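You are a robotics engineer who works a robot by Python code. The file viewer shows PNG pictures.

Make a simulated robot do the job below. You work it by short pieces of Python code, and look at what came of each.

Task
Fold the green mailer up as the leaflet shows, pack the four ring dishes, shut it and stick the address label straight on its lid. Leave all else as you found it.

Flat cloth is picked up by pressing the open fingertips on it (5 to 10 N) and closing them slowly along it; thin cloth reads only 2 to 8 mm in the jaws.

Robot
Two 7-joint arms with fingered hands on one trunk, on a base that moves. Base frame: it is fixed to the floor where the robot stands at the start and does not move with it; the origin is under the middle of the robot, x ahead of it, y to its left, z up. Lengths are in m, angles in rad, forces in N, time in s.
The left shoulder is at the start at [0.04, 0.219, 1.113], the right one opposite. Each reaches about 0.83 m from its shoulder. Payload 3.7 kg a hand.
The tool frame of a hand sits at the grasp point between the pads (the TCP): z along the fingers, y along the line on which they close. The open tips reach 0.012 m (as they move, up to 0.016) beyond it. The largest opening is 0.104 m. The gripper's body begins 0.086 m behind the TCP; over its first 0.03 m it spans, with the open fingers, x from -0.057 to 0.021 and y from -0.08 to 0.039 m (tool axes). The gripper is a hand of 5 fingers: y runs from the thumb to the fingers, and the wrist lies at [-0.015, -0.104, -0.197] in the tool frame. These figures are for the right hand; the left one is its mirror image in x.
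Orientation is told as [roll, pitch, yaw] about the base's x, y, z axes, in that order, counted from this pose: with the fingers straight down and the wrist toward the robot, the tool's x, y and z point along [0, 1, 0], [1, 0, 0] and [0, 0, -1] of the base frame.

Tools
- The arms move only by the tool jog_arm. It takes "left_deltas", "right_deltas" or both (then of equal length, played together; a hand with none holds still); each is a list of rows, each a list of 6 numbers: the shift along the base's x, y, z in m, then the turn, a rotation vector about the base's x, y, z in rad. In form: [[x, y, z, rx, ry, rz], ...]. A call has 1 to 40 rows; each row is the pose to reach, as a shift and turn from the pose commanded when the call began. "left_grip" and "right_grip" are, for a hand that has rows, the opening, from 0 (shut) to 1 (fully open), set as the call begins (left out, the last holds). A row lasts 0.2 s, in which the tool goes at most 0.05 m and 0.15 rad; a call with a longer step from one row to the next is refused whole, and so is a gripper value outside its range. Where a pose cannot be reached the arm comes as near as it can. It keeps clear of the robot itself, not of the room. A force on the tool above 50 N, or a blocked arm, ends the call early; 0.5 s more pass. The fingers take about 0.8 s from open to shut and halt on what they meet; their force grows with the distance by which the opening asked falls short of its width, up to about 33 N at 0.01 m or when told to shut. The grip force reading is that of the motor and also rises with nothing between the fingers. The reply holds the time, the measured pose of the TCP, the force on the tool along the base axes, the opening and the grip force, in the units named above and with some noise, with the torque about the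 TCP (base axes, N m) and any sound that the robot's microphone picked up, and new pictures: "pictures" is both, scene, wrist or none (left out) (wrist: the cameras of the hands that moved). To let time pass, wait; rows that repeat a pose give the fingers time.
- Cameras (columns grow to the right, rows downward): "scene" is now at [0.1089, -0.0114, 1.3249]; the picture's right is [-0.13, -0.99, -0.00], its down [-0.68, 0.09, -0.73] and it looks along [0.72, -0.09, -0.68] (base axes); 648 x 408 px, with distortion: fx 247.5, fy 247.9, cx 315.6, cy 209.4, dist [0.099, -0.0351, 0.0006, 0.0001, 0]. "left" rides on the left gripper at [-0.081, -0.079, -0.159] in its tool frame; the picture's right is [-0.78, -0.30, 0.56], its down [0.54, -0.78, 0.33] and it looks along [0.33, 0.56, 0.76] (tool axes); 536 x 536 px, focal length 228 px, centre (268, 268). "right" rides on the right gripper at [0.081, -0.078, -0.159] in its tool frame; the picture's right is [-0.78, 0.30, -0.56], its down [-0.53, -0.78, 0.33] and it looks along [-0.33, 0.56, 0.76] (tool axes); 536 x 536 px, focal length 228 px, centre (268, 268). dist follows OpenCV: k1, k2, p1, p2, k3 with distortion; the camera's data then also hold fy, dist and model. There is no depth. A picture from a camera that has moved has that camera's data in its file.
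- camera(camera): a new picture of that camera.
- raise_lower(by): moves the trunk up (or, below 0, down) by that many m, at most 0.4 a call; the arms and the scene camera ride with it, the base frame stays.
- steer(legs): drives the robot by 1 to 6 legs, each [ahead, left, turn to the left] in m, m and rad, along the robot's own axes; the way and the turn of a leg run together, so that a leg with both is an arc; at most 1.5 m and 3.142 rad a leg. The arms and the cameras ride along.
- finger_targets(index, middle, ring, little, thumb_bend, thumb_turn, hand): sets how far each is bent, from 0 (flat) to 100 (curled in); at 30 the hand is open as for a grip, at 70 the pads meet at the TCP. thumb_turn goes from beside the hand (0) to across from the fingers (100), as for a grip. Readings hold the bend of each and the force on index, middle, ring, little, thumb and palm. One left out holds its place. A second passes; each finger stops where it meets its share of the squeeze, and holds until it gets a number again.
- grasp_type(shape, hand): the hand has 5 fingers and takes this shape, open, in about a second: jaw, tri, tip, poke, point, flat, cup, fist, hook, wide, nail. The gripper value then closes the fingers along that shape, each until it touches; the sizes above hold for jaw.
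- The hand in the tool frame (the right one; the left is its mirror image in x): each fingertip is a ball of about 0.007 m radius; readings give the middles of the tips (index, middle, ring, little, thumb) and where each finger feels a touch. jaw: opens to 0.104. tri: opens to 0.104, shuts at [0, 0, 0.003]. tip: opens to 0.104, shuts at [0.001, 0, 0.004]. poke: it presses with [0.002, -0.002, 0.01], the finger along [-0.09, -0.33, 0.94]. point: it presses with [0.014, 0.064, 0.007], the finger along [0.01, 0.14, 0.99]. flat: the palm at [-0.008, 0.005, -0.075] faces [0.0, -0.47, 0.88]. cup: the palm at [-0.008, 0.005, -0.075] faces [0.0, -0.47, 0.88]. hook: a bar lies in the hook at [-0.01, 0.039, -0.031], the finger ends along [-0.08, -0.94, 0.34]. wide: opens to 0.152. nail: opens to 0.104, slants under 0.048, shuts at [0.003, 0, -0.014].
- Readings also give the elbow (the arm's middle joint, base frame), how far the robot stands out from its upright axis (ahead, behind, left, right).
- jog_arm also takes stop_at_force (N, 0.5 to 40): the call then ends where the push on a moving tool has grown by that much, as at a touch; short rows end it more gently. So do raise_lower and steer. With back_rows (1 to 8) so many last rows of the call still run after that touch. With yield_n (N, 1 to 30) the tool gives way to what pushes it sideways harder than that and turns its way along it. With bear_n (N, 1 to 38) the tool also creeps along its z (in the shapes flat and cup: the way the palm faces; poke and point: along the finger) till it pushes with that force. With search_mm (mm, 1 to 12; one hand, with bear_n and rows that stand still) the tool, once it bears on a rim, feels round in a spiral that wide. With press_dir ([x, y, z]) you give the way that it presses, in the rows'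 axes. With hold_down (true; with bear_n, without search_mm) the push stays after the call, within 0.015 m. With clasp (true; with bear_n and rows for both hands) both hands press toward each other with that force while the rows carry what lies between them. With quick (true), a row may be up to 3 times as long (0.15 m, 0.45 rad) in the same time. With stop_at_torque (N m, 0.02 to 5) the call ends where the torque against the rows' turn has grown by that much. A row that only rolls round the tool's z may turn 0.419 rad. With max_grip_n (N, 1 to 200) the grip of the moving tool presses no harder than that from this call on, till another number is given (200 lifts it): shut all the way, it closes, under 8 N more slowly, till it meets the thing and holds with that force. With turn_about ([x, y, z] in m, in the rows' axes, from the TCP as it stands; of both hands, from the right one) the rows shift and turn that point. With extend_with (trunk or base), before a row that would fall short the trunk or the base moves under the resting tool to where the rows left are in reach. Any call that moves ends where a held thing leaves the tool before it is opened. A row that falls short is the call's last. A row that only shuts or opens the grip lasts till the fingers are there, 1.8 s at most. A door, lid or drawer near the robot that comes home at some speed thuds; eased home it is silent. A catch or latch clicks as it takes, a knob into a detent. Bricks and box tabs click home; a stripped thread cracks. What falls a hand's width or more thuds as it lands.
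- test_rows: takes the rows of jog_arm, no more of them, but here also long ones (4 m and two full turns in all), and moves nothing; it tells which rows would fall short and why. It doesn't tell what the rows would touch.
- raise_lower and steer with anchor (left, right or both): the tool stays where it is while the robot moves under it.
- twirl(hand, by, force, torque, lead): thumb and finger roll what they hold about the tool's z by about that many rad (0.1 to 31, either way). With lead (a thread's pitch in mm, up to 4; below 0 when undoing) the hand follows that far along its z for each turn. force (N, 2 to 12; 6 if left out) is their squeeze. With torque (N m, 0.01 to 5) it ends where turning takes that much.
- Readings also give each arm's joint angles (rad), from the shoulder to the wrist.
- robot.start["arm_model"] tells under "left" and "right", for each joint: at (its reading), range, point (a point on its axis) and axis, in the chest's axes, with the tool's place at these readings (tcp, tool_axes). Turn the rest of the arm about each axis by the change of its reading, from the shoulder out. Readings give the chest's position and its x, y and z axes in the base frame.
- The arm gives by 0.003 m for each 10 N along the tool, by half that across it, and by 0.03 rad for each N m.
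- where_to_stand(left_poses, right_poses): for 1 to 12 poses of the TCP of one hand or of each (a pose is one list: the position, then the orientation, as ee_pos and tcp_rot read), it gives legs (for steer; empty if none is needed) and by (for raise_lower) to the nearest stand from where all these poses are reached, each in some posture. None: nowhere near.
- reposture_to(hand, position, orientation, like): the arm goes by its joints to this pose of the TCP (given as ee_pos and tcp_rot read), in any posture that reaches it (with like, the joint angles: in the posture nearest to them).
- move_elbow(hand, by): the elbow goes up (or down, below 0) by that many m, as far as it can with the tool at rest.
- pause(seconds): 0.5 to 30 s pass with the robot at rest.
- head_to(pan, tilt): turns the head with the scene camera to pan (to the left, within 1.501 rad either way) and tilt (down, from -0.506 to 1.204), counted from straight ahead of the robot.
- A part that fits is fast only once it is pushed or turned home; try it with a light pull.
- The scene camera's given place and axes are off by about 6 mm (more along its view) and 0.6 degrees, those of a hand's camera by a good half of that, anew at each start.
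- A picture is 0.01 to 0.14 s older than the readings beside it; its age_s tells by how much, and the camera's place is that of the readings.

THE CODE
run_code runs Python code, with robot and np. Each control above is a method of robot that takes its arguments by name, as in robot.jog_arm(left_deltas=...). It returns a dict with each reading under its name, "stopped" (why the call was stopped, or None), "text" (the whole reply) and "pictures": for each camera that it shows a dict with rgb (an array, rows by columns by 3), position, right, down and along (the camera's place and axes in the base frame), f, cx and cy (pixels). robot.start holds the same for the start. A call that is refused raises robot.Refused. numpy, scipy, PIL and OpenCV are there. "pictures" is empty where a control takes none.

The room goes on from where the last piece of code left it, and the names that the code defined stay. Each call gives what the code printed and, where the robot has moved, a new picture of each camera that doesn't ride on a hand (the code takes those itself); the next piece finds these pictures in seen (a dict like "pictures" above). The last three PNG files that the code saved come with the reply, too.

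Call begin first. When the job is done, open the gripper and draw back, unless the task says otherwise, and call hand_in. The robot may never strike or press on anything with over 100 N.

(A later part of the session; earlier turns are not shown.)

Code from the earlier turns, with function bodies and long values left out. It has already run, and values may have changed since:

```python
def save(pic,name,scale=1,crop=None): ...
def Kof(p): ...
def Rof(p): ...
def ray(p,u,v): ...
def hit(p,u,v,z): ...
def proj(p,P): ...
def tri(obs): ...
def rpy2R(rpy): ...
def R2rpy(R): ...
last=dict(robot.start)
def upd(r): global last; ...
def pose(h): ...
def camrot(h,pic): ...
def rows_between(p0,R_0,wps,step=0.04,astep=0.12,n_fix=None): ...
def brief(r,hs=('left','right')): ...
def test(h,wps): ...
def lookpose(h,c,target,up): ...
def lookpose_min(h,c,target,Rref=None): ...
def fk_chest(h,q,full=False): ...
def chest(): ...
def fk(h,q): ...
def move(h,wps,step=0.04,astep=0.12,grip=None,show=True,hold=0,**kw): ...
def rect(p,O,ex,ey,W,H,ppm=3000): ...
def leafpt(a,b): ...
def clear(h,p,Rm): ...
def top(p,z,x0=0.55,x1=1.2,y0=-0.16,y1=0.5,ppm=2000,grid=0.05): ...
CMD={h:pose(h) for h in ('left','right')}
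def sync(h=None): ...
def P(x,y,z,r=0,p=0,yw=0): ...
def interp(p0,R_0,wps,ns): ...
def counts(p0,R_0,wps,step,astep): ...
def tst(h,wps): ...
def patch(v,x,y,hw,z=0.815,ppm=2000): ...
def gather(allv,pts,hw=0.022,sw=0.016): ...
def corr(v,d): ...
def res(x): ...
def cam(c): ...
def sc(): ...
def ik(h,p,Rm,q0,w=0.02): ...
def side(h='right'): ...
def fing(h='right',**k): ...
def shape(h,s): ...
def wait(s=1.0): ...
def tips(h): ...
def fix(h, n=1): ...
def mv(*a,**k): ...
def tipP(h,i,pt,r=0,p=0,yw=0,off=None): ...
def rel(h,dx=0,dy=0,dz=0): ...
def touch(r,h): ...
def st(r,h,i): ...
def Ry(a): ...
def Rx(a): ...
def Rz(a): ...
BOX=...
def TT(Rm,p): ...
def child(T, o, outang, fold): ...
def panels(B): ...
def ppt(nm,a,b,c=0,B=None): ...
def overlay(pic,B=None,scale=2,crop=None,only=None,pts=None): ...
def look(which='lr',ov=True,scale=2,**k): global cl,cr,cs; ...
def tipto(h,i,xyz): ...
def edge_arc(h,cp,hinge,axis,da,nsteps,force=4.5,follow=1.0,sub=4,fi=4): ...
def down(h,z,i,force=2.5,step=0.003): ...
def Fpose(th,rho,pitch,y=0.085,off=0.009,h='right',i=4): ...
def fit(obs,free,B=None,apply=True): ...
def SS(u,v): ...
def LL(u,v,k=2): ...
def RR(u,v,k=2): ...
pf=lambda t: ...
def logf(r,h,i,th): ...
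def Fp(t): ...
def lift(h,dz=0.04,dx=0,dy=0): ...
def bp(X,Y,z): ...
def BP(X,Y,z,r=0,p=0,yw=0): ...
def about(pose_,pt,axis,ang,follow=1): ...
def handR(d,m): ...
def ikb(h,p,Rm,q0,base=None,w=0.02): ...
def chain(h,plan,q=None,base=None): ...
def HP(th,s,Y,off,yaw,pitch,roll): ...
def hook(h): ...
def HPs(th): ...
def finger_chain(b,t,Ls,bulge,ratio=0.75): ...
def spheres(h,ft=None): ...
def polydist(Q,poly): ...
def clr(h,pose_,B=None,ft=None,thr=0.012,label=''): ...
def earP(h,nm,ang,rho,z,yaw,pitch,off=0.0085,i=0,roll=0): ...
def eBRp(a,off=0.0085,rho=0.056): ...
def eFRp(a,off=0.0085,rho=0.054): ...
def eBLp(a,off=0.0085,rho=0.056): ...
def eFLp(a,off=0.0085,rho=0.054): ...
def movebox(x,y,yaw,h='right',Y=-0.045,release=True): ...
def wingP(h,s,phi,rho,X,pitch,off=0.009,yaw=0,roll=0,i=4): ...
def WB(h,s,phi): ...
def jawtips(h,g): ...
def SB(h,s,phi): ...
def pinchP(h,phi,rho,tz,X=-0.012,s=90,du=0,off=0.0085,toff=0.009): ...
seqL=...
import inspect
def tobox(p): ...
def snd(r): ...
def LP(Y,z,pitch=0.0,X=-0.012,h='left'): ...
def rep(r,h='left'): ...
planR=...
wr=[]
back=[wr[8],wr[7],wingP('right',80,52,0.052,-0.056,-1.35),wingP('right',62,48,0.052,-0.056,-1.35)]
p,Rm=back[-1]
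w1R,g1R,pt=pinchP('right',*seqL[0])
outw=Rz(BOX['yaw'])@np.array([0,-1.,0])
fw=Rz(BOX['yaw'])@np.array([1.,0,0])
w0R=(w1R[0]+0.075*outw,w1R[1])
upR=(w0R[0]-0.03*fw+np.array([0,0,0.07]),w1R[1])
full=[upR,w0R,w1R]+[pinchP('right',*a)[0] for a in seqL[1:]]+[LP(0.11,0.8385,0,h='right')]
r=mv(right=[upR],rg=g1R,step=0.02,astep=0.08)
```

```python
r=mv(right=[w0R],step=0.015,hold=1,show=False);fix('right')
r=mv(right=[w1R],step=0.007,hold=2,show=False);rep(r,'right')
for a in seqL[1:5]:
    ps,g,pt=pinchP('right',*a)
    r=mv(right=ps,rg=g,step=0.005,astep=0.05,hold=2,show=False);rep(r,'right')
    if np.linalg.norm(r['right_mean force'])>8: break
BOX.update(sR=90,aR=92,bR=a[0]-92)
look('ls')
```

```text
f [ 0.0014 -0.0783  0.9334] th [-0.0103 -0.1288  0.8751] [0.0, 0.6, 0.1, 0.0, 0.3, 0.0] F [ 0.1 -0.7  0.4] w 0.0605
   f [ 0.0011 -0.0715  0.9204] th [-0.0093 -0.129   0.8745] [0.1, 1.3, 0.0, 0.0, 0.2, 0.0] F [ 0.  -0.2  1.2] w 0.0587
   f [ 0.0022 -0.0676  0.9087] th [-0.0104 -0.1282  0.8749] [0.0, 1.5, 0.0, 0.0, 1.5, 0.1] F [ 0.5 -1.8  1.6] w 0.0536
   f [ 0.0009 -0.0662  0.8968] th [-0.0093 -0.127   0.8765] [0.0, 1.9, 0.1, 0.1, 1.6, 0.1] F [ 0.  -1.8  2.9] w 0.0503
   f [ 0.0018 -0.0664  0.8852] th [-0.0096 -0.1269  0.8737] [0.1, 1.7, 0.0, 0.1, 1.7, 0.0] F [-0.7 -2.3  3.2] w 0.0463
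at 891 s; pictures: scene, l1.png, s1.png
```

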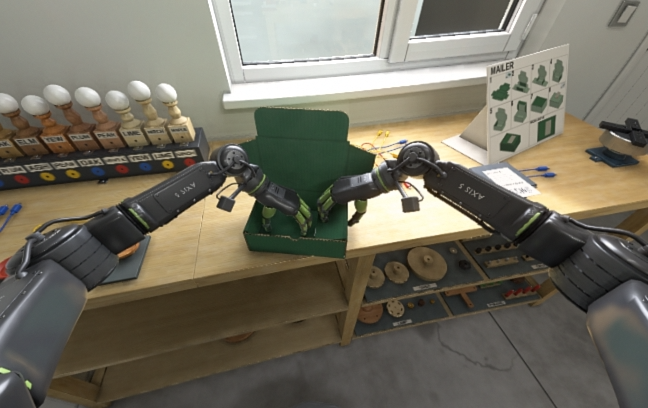

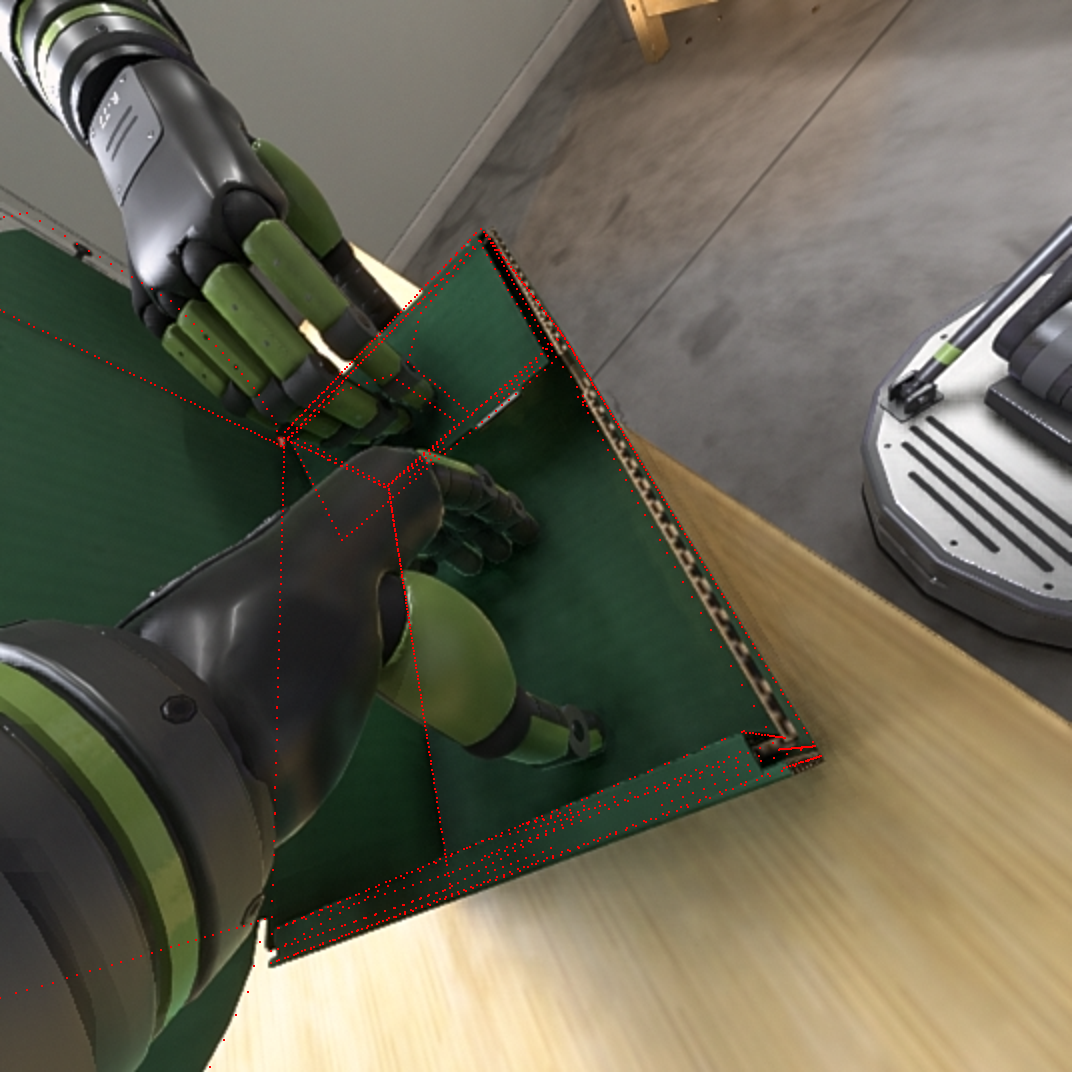

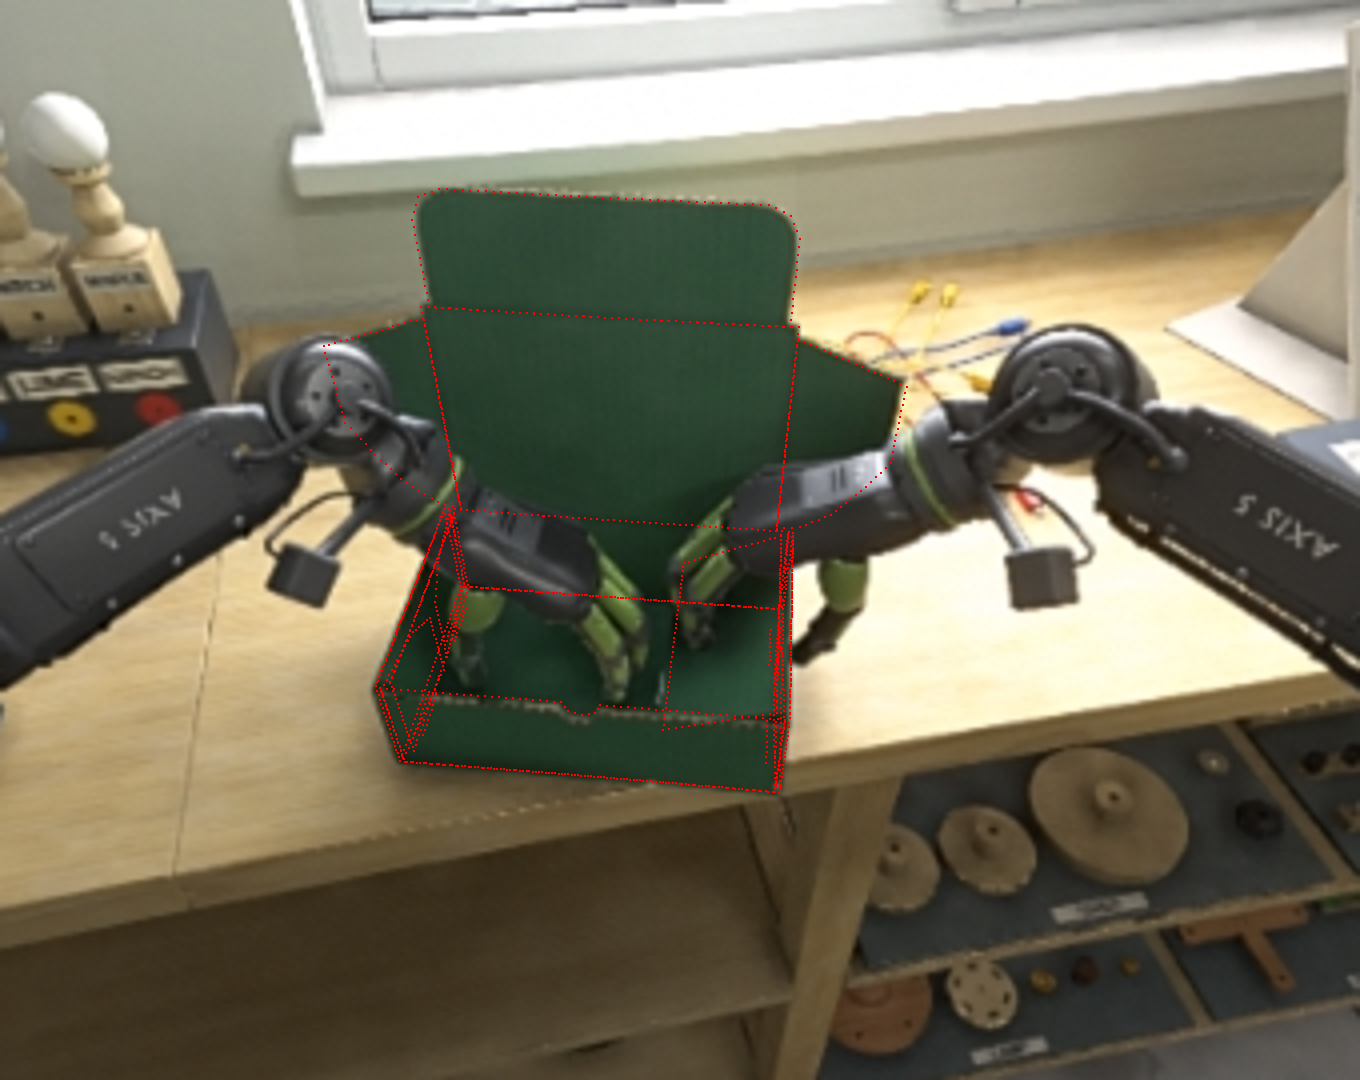

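```python
for a in seqL[5:9]:
    ps,g,pt=pinchP('right',*a)
    r=mv(right=ps,rg=g,step=0.005,astep=0.05,hold=2,show=False);rep(r,'right')
r=mv(right=LP(0.1075,0.850,0.02,h='right'),rg=0.25,step=0.004,hold=2,show=False);rep(r,'right')
r=mv(right=LP(0.1065,0.8385,0.0,h='right'),rg=0.25,step=0.004,hold=2,show=False);rep(r,'right')
for Y,z,pt,g in ((0.1095,0.8385,0.0,0.17),(0.1125,0.839,-0.02,0.10),(0.1145,0.8395,-0.04,0.04)):
    r=mv(right=LP(Y,z,pt,h='right'),rg=g,step=0.004,hold=4,show=False);rep(r,'right')
BOX.update(aR=90,bR=90)
look('l',ov=False)
```

```text
f [ 0.0009 -0.0709  0.876 ] th [-0.009  -0.1281  0.8707] [0.0, 2.1, 0.1, 0.1, 1.8, 0.0] F [-0.6 -1.4  4. ] w 0.0419
   f [ 0.0012 -0.0768  0.867 ] th [-0.0097 -0.1269  0.8683] [1.3, 1.6, 0.2, 0.0, 7.1, 0.1] F [ 0.5 -2.2  3.9] w 0.0364
   f [ 0.0008 -0.0846  0.8635] th [-0.0105 -0.1268  0.8647] [1.6, 0.4, 0.0, 0.0, 5.3, 0.1] F [ 0.3 -7.2  6.9] w 0.0296
   f [ 0.0001 -0.0919  0.8595] th [-0.0091 -0.1253  0.8622] [3.2, 1.9, 0.1, 0.0, 10.3, 0.0] F [-0.3 -6.6  4.3] w 0.0227
   f [ 0.0004 -0.0877  0.8488] th [-0.0101 -0.1266  0.8494] [1.1, 0.8, 1.0, 0.0, 3.5, 0.0] F [ 0.2 -1.2  2. ] w 0.025
   f [-0.0003 -0.0869  0.8376] th [-0.0099 -0.1291  0.8379] [1.1, 2.0, 1.0, 0.0, 3.0, 0.0] F [0.1 0.1 4.1] w 0.0265
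   f [ 0.0007 -0.0973  0.8369] th [-0.0112 -0.1266  0.8381] [2.0, 1.9, 0.6, 0.0, 6.8, 0.0] F [ 0.  -3.1  3.6] w 0.0195
   >> ['heard: click, click']
SOUND ['heard: click, click']
   f [-0.0012 -0.1042  0.8366] th [-0.0111 -0.124   0.837 ] [3.8, 1.8, 0.5, 0.0, 9.4, 0.0] F [-0.4 -4.2  0.6] w 0.014
   >> ['heard: click, click']
SOUND ['heard: click, click']
   f [-0.0006 -0.104   0.836 ] th [-0.0113 -0.1231  0.8378] [7.6, 5.8, 2.2, 1.2, 14.5, 0.0] F [-0.1 -0.5  0.2] w 0.0102
at 904 s; pictures: scene, l1.png
```

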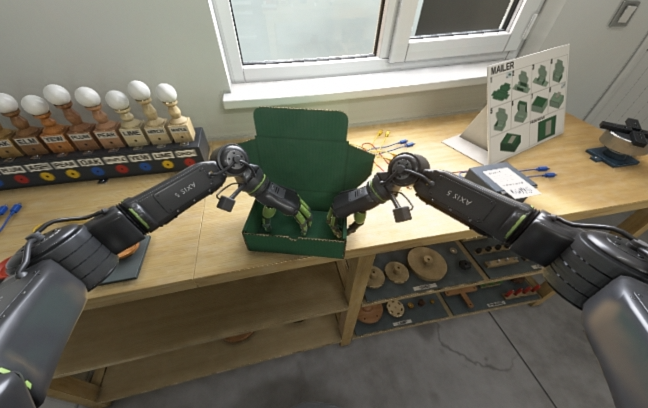

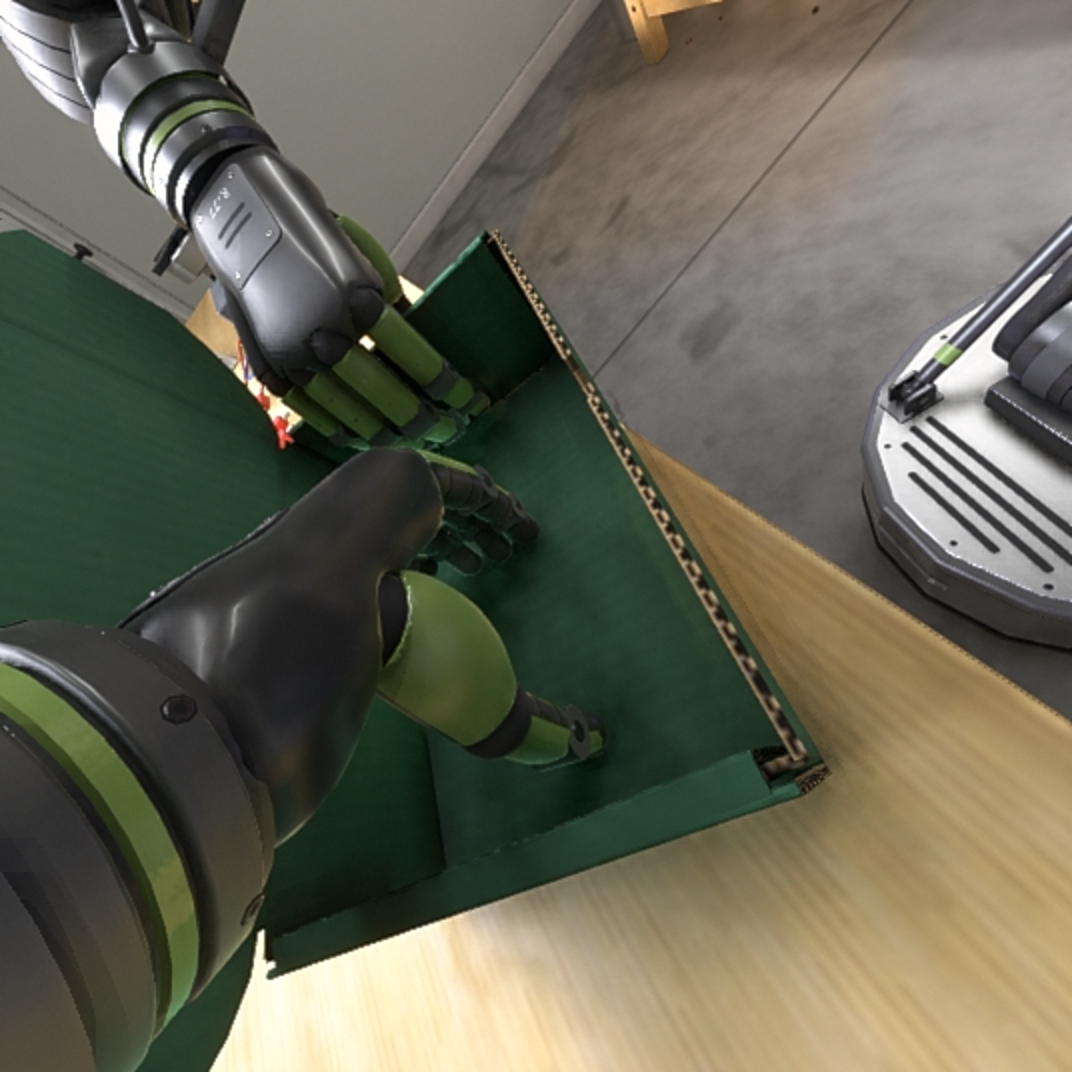

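```python
d=Rz(BOX['yaw'])@np.array([0,0.002,0]);BOX['x']+=d[0];BOX['y']+=d[1]
lift('left',0.09)
r=mv(left=LP(0.114,0.93,0),lg=0.35,step=0.02,hold=3,show=False);fix('left')
r=mv(left=LP(0.114,0.862,0),step=0.01,hold=1,show=False);rep(r)
r=mv(left=LP(0.114,0.862,0),lg=0.0,max_grip_n=12,hold=5,show=False);rep(r)
look('s')
```

```text
f [-0.0008  0.0882  0.8572] th [-0.0118  0.1409  0.8596] [0.1, 0.0, 0.1, 0.0, 0.1, 0.1] F [-0.  -0.3  0.2] w 0.038
   f [-0.0026  0.1046  0.8567] th [-0.0118  0.1262  0.8593] [6.0, 3.4, 0.6, 3.1, 10.0, 0.0] F [-0.3 -1.6  0.3] w 0.006
at 914 s; pictures: scene, s1.png
```

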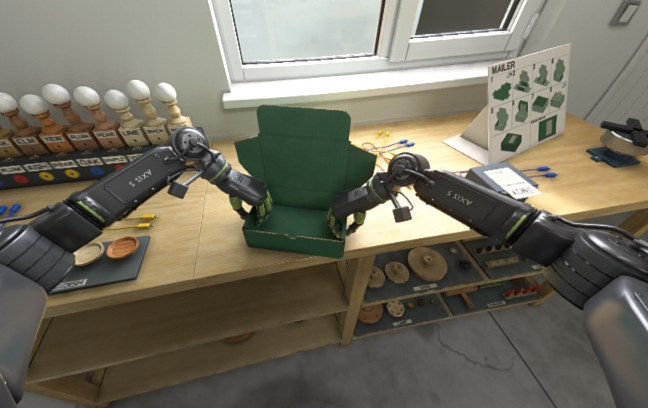

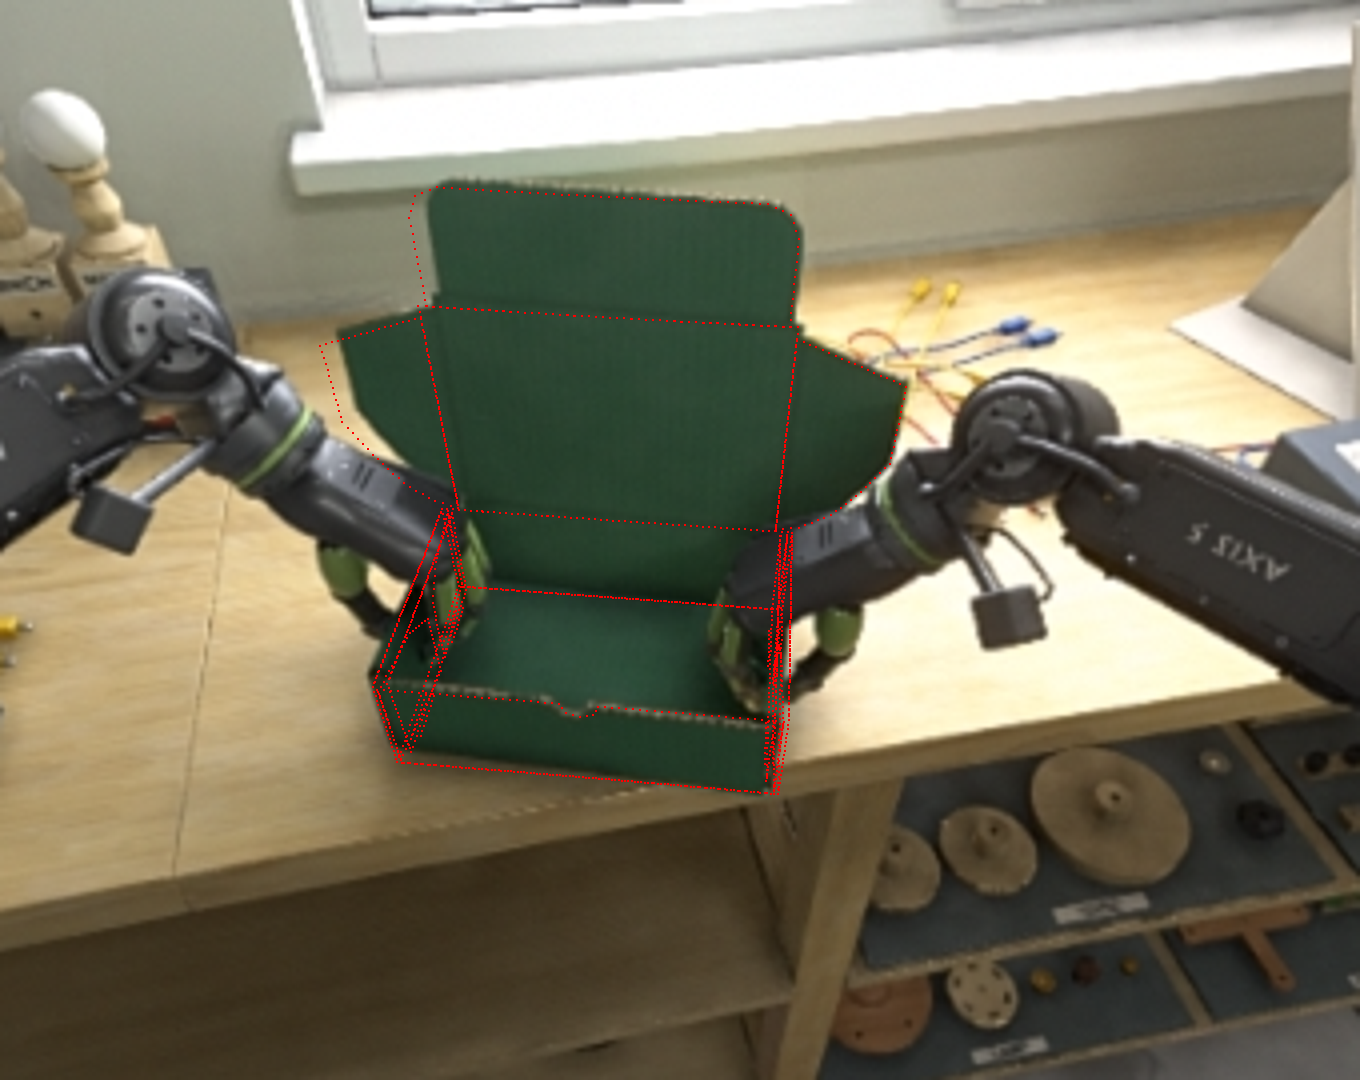

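```python
def rb():
    l=[l for l in last['text'].split('\n') if l.startswith('robot x')]
    return np.array(eval(l[0].split(':')[1]))
def goto(x,y,h,first='move'):
    c=rb();d=np.array([x-c[0],y-c[1],0])
    if first=='move': e=Rz(-c[2])@d;legs=[[e[0],e[1],0],[0,0,h-c[2]]]
    else: e=Rz(-h)@d;legs=[[0,0,h-c[2]],[e[0],e[1],0]]
    legs=[[float(v) for v in l] for l in legs if np.abs(l).max()>0.003]
    r=upd(robot.steer(legs=legs));sync();print(rb(),r['stopped']);snd(r);return r
sync()
r=mv(left=rel('left',0,0,0.02),right=rel('right',0,0,0.02),step=0.006,hold=1)
c0=rb();print(c0)
goto(c0[0]+0.01,c0[1]-0.045,0.04);goto(0.174,0.163,0.04)
r=mv(left=rel('left',0,0,-0.022),right=rel('right',0,0,-0.022),step=0.003,stop_at_force=3)
print(pose('left')[0],pose('right')[0])
r=upd(robot.head_to(pan=0.25,tilt=0.8))
m=(pose('left')[0]+pose('right')[0])/2
BOX.update(x=m[0]+0.012,y=m[1],yaw=0.0)
look('s')
```

```text
t=914.7 stopped=None
 left p=[0.6949 0.286  0.8826] rpy=[ 0.001  0.002 -1.88 ] F=[-1.4 -2.8 -0.5] w=0.0059
 right p=[0.6266 0.0664 0.8584] rpy=[ 0.004 -0.036  1.272] F=[ 0.2  2.8 -0.1] w=0.0094
[ 0.136  0.245 -0.293]
[0.1485 0.1989 0.039 ] None
[0.1728 0.1592 0.038 ] None
t=920.9 stopped=stopped in row 8 (right hand): the force on the tool changed by as much as was asked
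 left p=[0.6852 0.383  0.8623] rpy=[-0.003  0.    -1.559] F=[ 0.1 -1.2  0.4] w=0.0049
 right p=[0.6925 0.1546 0.8401] rpy=[ 0.001 -0.037  1.605] F=[-0.2  1.6  0.2] w=0.0099
[0.6852 0.383  0.8623] [0.6925 0.1546 0.8401]
at 922 s; pictures: scene, s1.png
```

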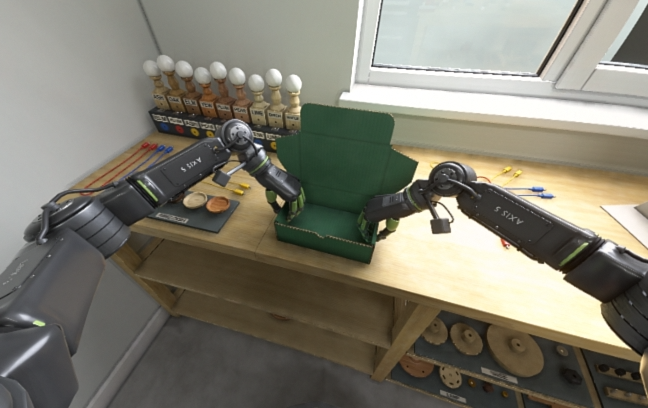

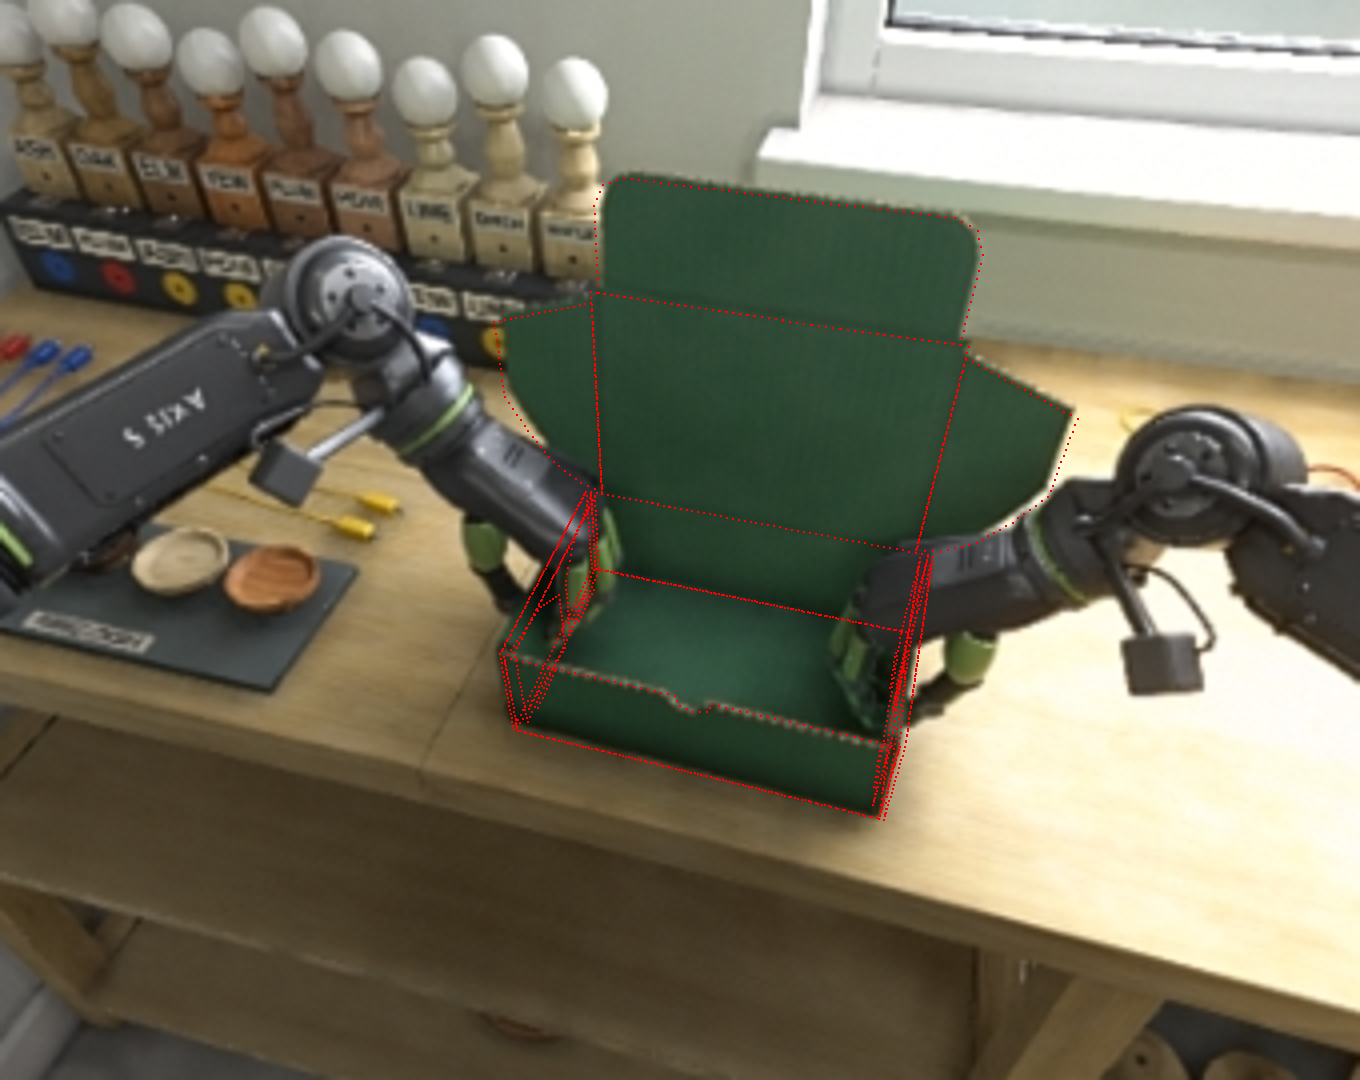

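```python
r=mv(left=CMD['left'],right=CMD['right'],lg=0.35,rg=0.35,hold=4,show=False,max_grip_n=200)
r=mv(left=rel('left',0,0,0.10),right=rel('right',0,0,0.12),step=0.015,show=False)
r=mv(left=rel('left',-0.06,0.03,0.02),right=rel('right',-0.07,-0.05,0.02),step=0.02,hold=1)
look('lrs')
```

```text
>> ['heard: click, click']
t=928.3 stopped=None
 left p=[0.6259 0.4118 0.9821] rpy=[-0.001  0.001 -1.555] F=[-0.7  1.  -0.5] w=0.0366
 right p=[0.6245 0.1029 0.9794] rpy=[ 0.   -0.04  1.6 ] F=[ 0.6 -1.   0.4] w=0.0349
at 928 s; pictures: scene, l1.png, r1.png, s1.png
```

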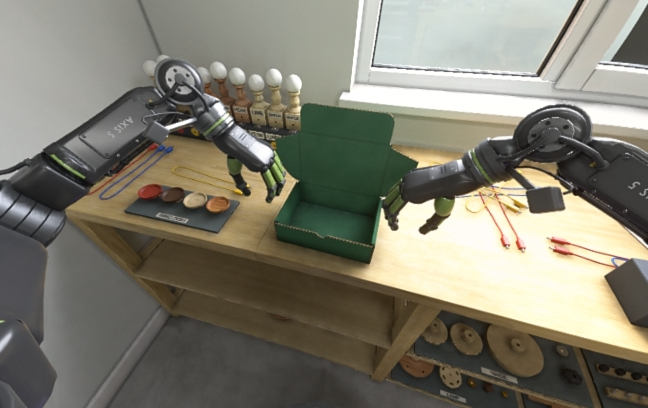

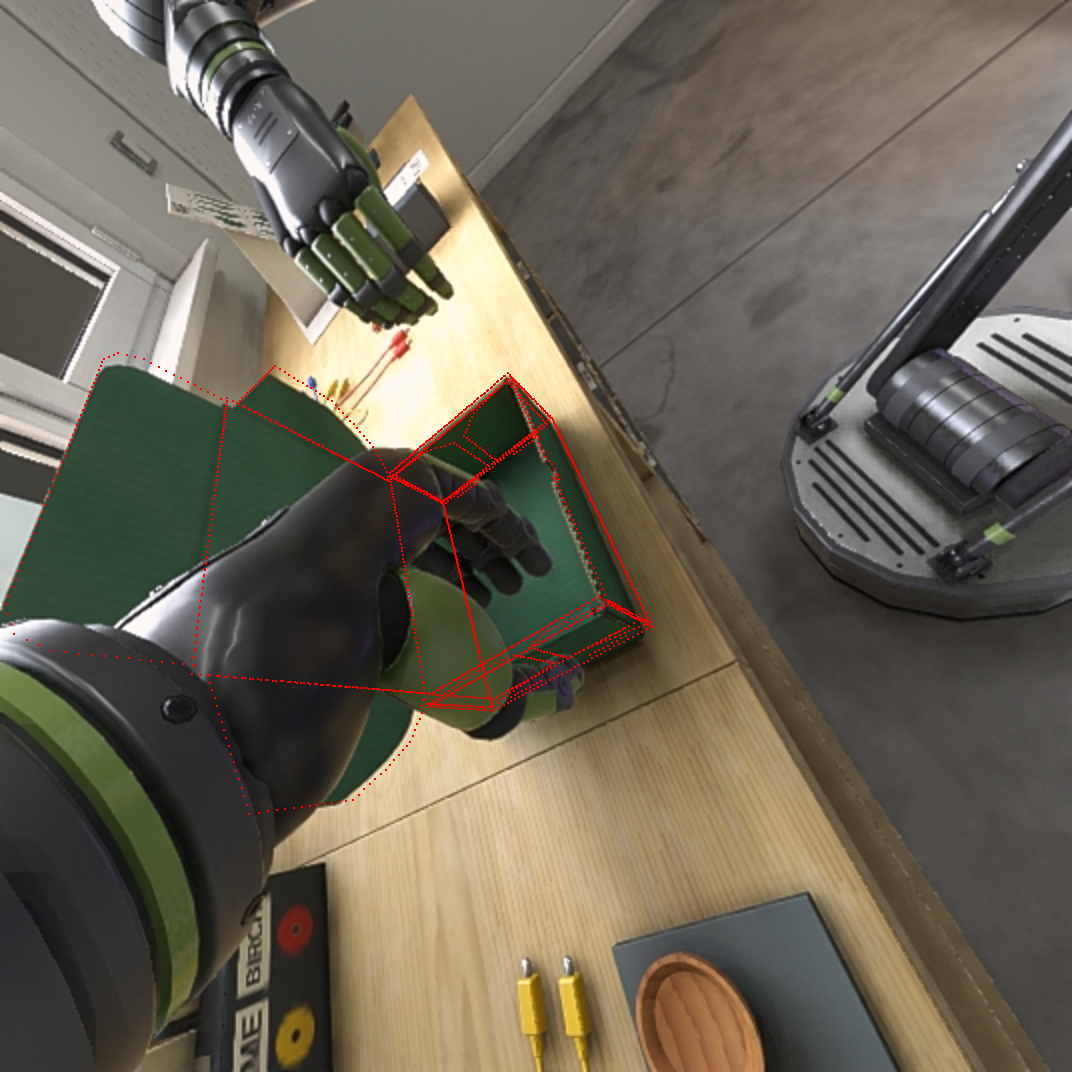

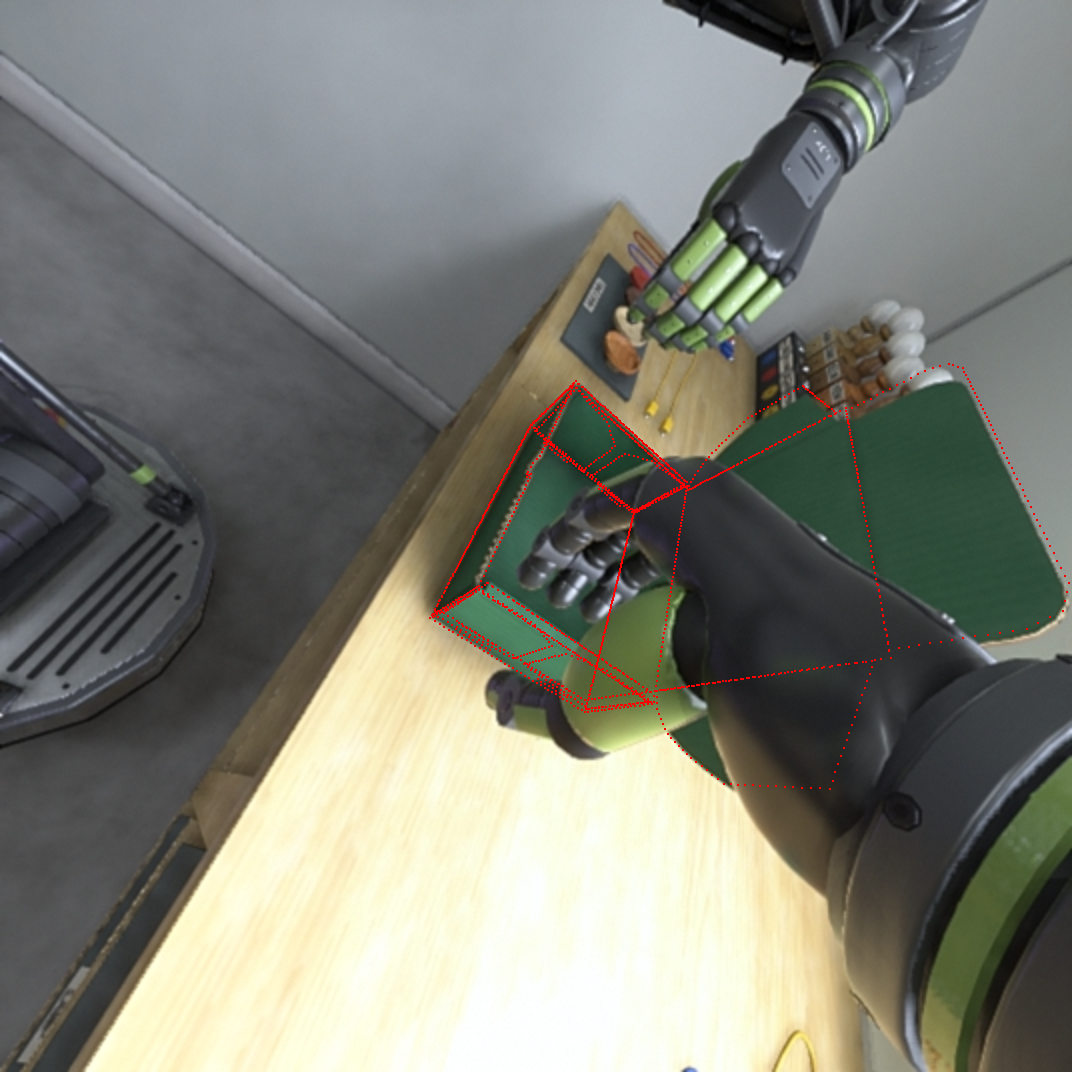

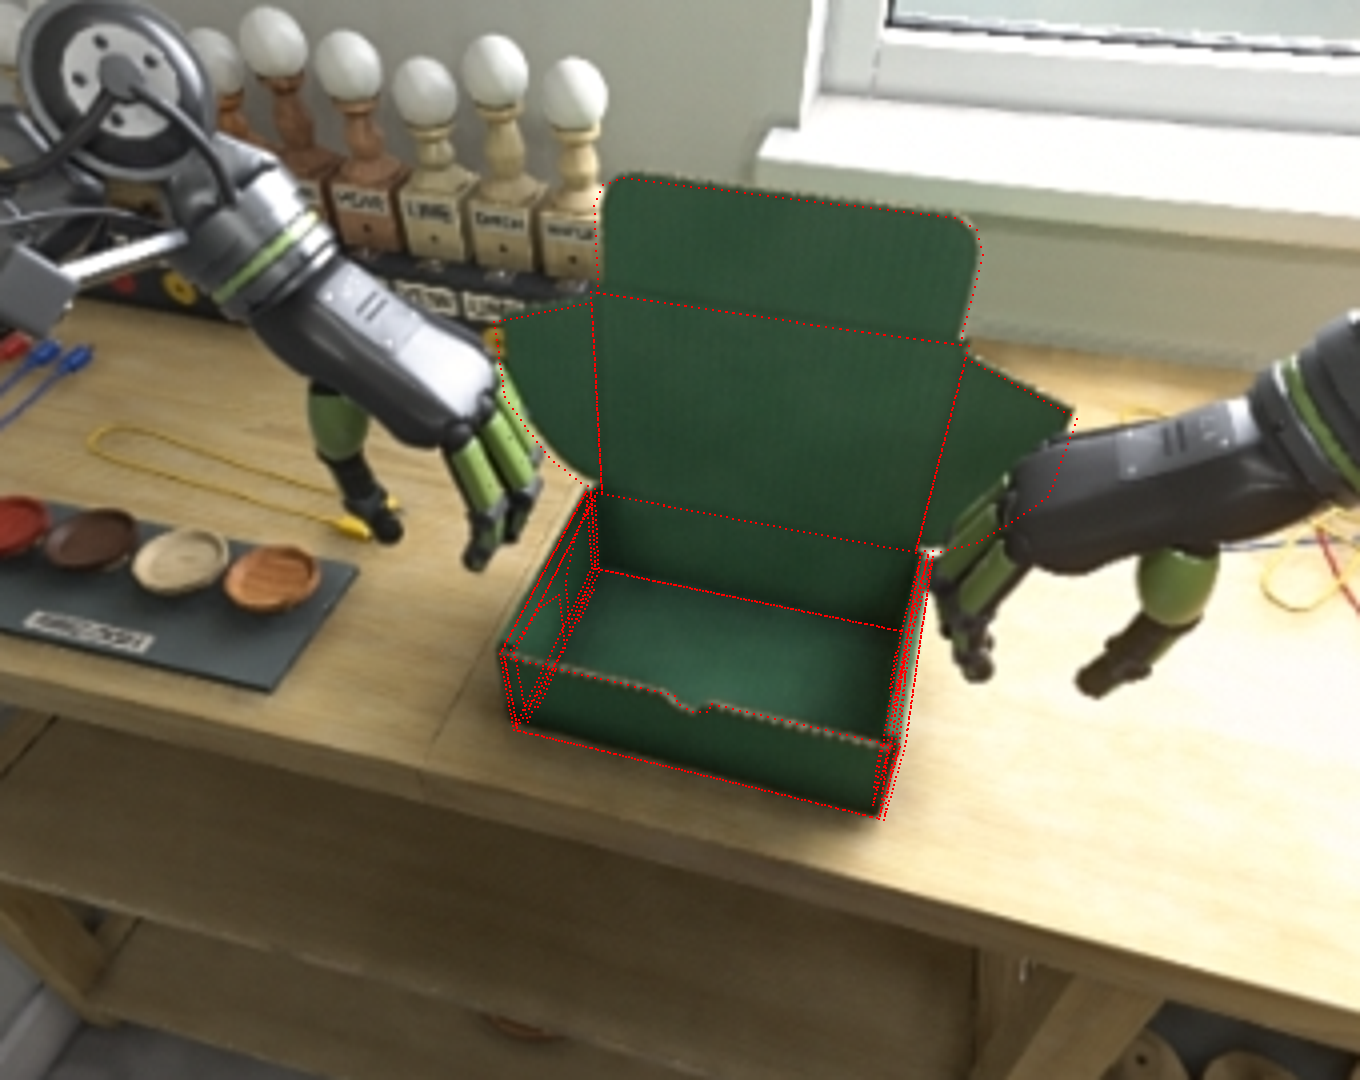

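```python
r=mv(right=P(0.52,-0.16,1.0,0,-0.2,1.2),step=0.03,show=False)
tst('left',[P(0.62,0.36,0.98,0,0,-0.7),P(0.66,0.22,0.97,0,0,0)])
r=mv(left=[P(0.62,0.36,0.98,0,0,-0.7),P(0.66,0.22,0.97,0,0,0)],step=0.025,hold=1,lg=1.0)
print(last['left_joint angles'])
cl=cam('left');save(cl,'a.png',scale=2);save(overlay(cl,scale=2),'l1.png')
```

```text
left hand would fall short: row 6, 7, 8, 9, 10, 11 (row 6: joint 6, 7 at its end (1 is at the shoulder); short by 0.004 m and 0.052 rad; another posture of the arm reaches the last pose; with extend_with the robot looks for a place from which the rows are in reach)
!! off left [-0.0396  0.1429  0.0094] 0.748
t=934.8 stopped=None
 left p=[0.6204 0.3629 0.9794] rpy=[ 0.002 -0.001 -0.748] F=[ 0.3 -0.2  0.2] w=0.0980
   >> ['left hand out of reach, approached as far as the arm can: row 8 (row 8: joint 6, 7 at its end (1 is at the shoulder); short by 0.004 m and 0.052 rad)', ]
[0.737, 0.375, -0.096, 2.028, -2.192, 2.011, 3.011]
at 935 s; pictures: scene, a.png, l1.png
```

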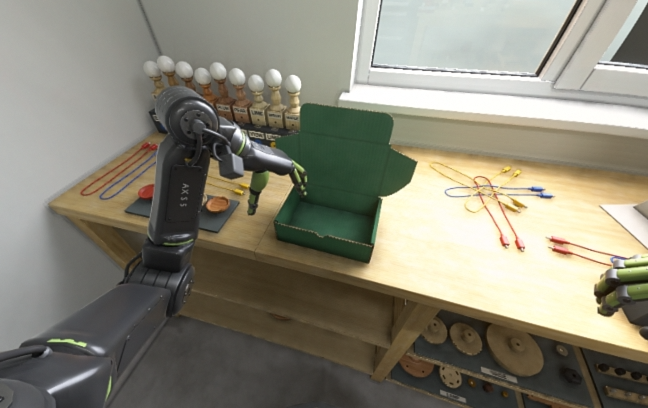

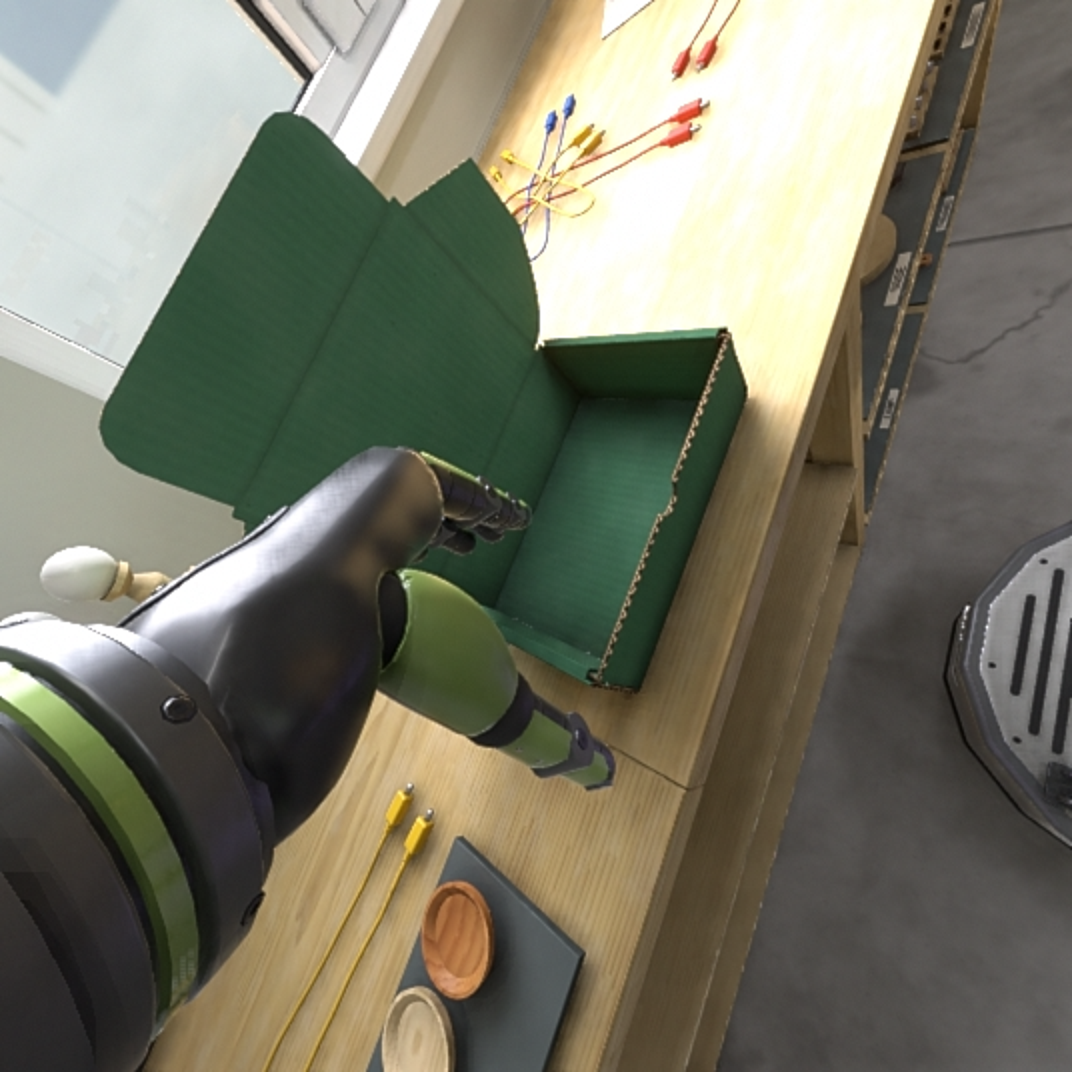

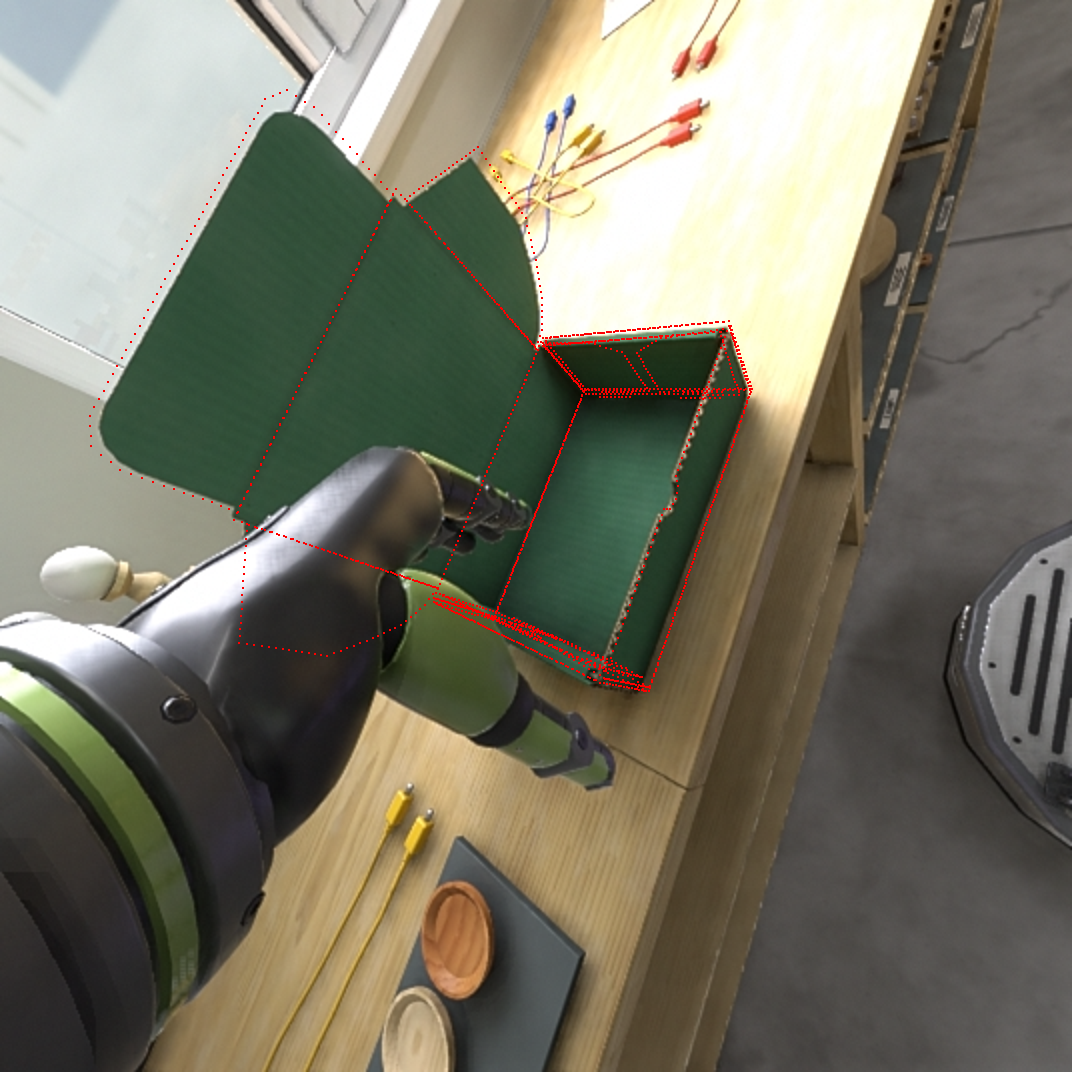

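```python
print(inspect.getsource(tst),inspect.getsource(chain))
print([ (j['range']) for j in robot.start['arm_model']['left']['joints']] if 'joints' in robot.start['arm_model']['left'] else robot.start['arm_model']['left'])
cl0=cl
fit([LL(745,395)+('base',-0.077,-0.118),LL(725,329)+('sR',0.074,-0.077),LL(638,691)+('base',-0.077,0.118),LL(596,685)+('sL',0.074,0.077),LL(541,343)+('sR',0.074,0.077)],['x','y','yaw'])
goto(0.17,0.37,0.0,first='turn')
r=upd(robot.head_to(pan=0.25,tilt=0.8))
print(pose('left')[0],pose('right')[0])
```

```text
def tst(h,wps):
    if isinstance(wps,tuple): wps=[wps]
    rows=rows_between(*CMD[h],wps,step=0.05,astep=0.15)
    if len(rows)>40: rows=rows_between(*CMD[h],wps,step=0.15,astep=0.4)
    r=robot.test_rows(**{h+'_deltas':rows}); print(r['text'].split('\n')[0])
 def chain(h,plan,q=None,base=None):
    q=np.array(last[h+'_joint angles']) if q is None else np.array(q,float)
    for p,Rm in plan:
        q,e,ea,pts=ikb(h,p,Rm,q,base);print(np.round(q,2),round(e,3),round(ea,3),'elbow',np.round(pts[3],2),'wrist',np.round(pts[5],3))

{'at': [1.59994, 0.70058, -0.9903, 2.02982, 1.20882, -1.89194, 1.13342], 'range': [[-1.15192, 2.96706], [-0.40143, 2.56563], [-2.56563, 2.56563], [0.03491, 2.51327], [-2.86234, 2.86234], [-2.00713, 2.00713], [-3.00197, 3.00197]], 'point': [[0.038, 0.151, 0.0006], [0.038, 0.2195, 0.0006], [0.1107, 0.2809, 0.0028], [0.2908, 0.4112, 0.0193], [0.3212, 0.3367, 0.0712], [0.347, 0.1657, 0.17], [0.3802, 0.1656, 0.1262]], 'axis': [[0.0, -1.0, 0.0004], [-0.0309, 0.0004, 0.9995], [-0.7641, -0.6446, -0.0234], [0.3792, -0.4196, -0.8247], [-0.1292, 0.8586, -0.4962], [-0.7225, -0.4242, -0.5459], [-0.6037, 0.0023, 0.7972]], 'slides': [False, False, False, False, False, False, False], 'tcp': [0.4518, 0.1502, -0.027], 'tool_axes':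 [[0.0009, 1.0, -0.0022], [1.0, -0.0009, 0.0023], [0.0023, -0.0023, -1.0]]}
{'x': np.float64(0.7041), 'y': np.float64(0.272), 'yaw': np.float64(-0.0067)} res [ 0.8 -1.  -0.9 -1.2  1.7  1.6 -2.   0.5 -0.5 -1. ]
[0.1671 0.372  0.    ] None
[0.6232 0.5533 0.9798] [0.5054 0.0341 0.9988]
at 941 s; pictures: scene
```

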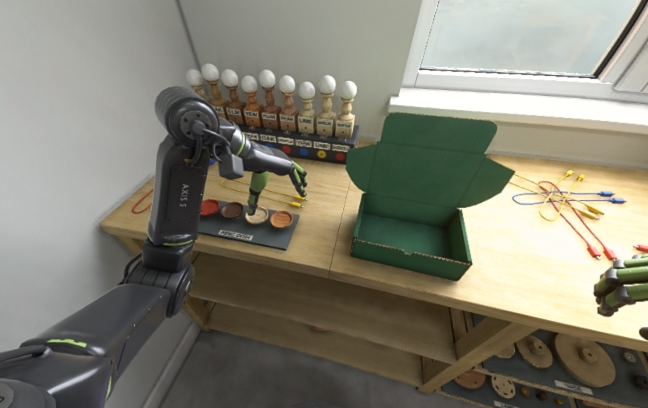

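```python
goto(-0.05,0.37,0.0)
try:
    r=upd(robot.reposture_to(hand='left',position=[0.42,0.60,1.0],orientation=[0,0,0],like=[1.6,0.7,-0.99,2.03,1.2,-1.89,1.13]));sync();print(r['stopped'],last['left_joint angles'],last['left_elbow'],pose('left')[0])
except robot.Refused as e: print('refused',e)
```

```text
[-0.0454  0.367   0.004 ] None
None [1.267, 1.007, -0.962, 2.145, 1.059, -1.613, 0.974] [0.1727, 0.8513, 1.0882] [0.4203 0.5992 1.0003]
at 952 s; pictures: scene
```

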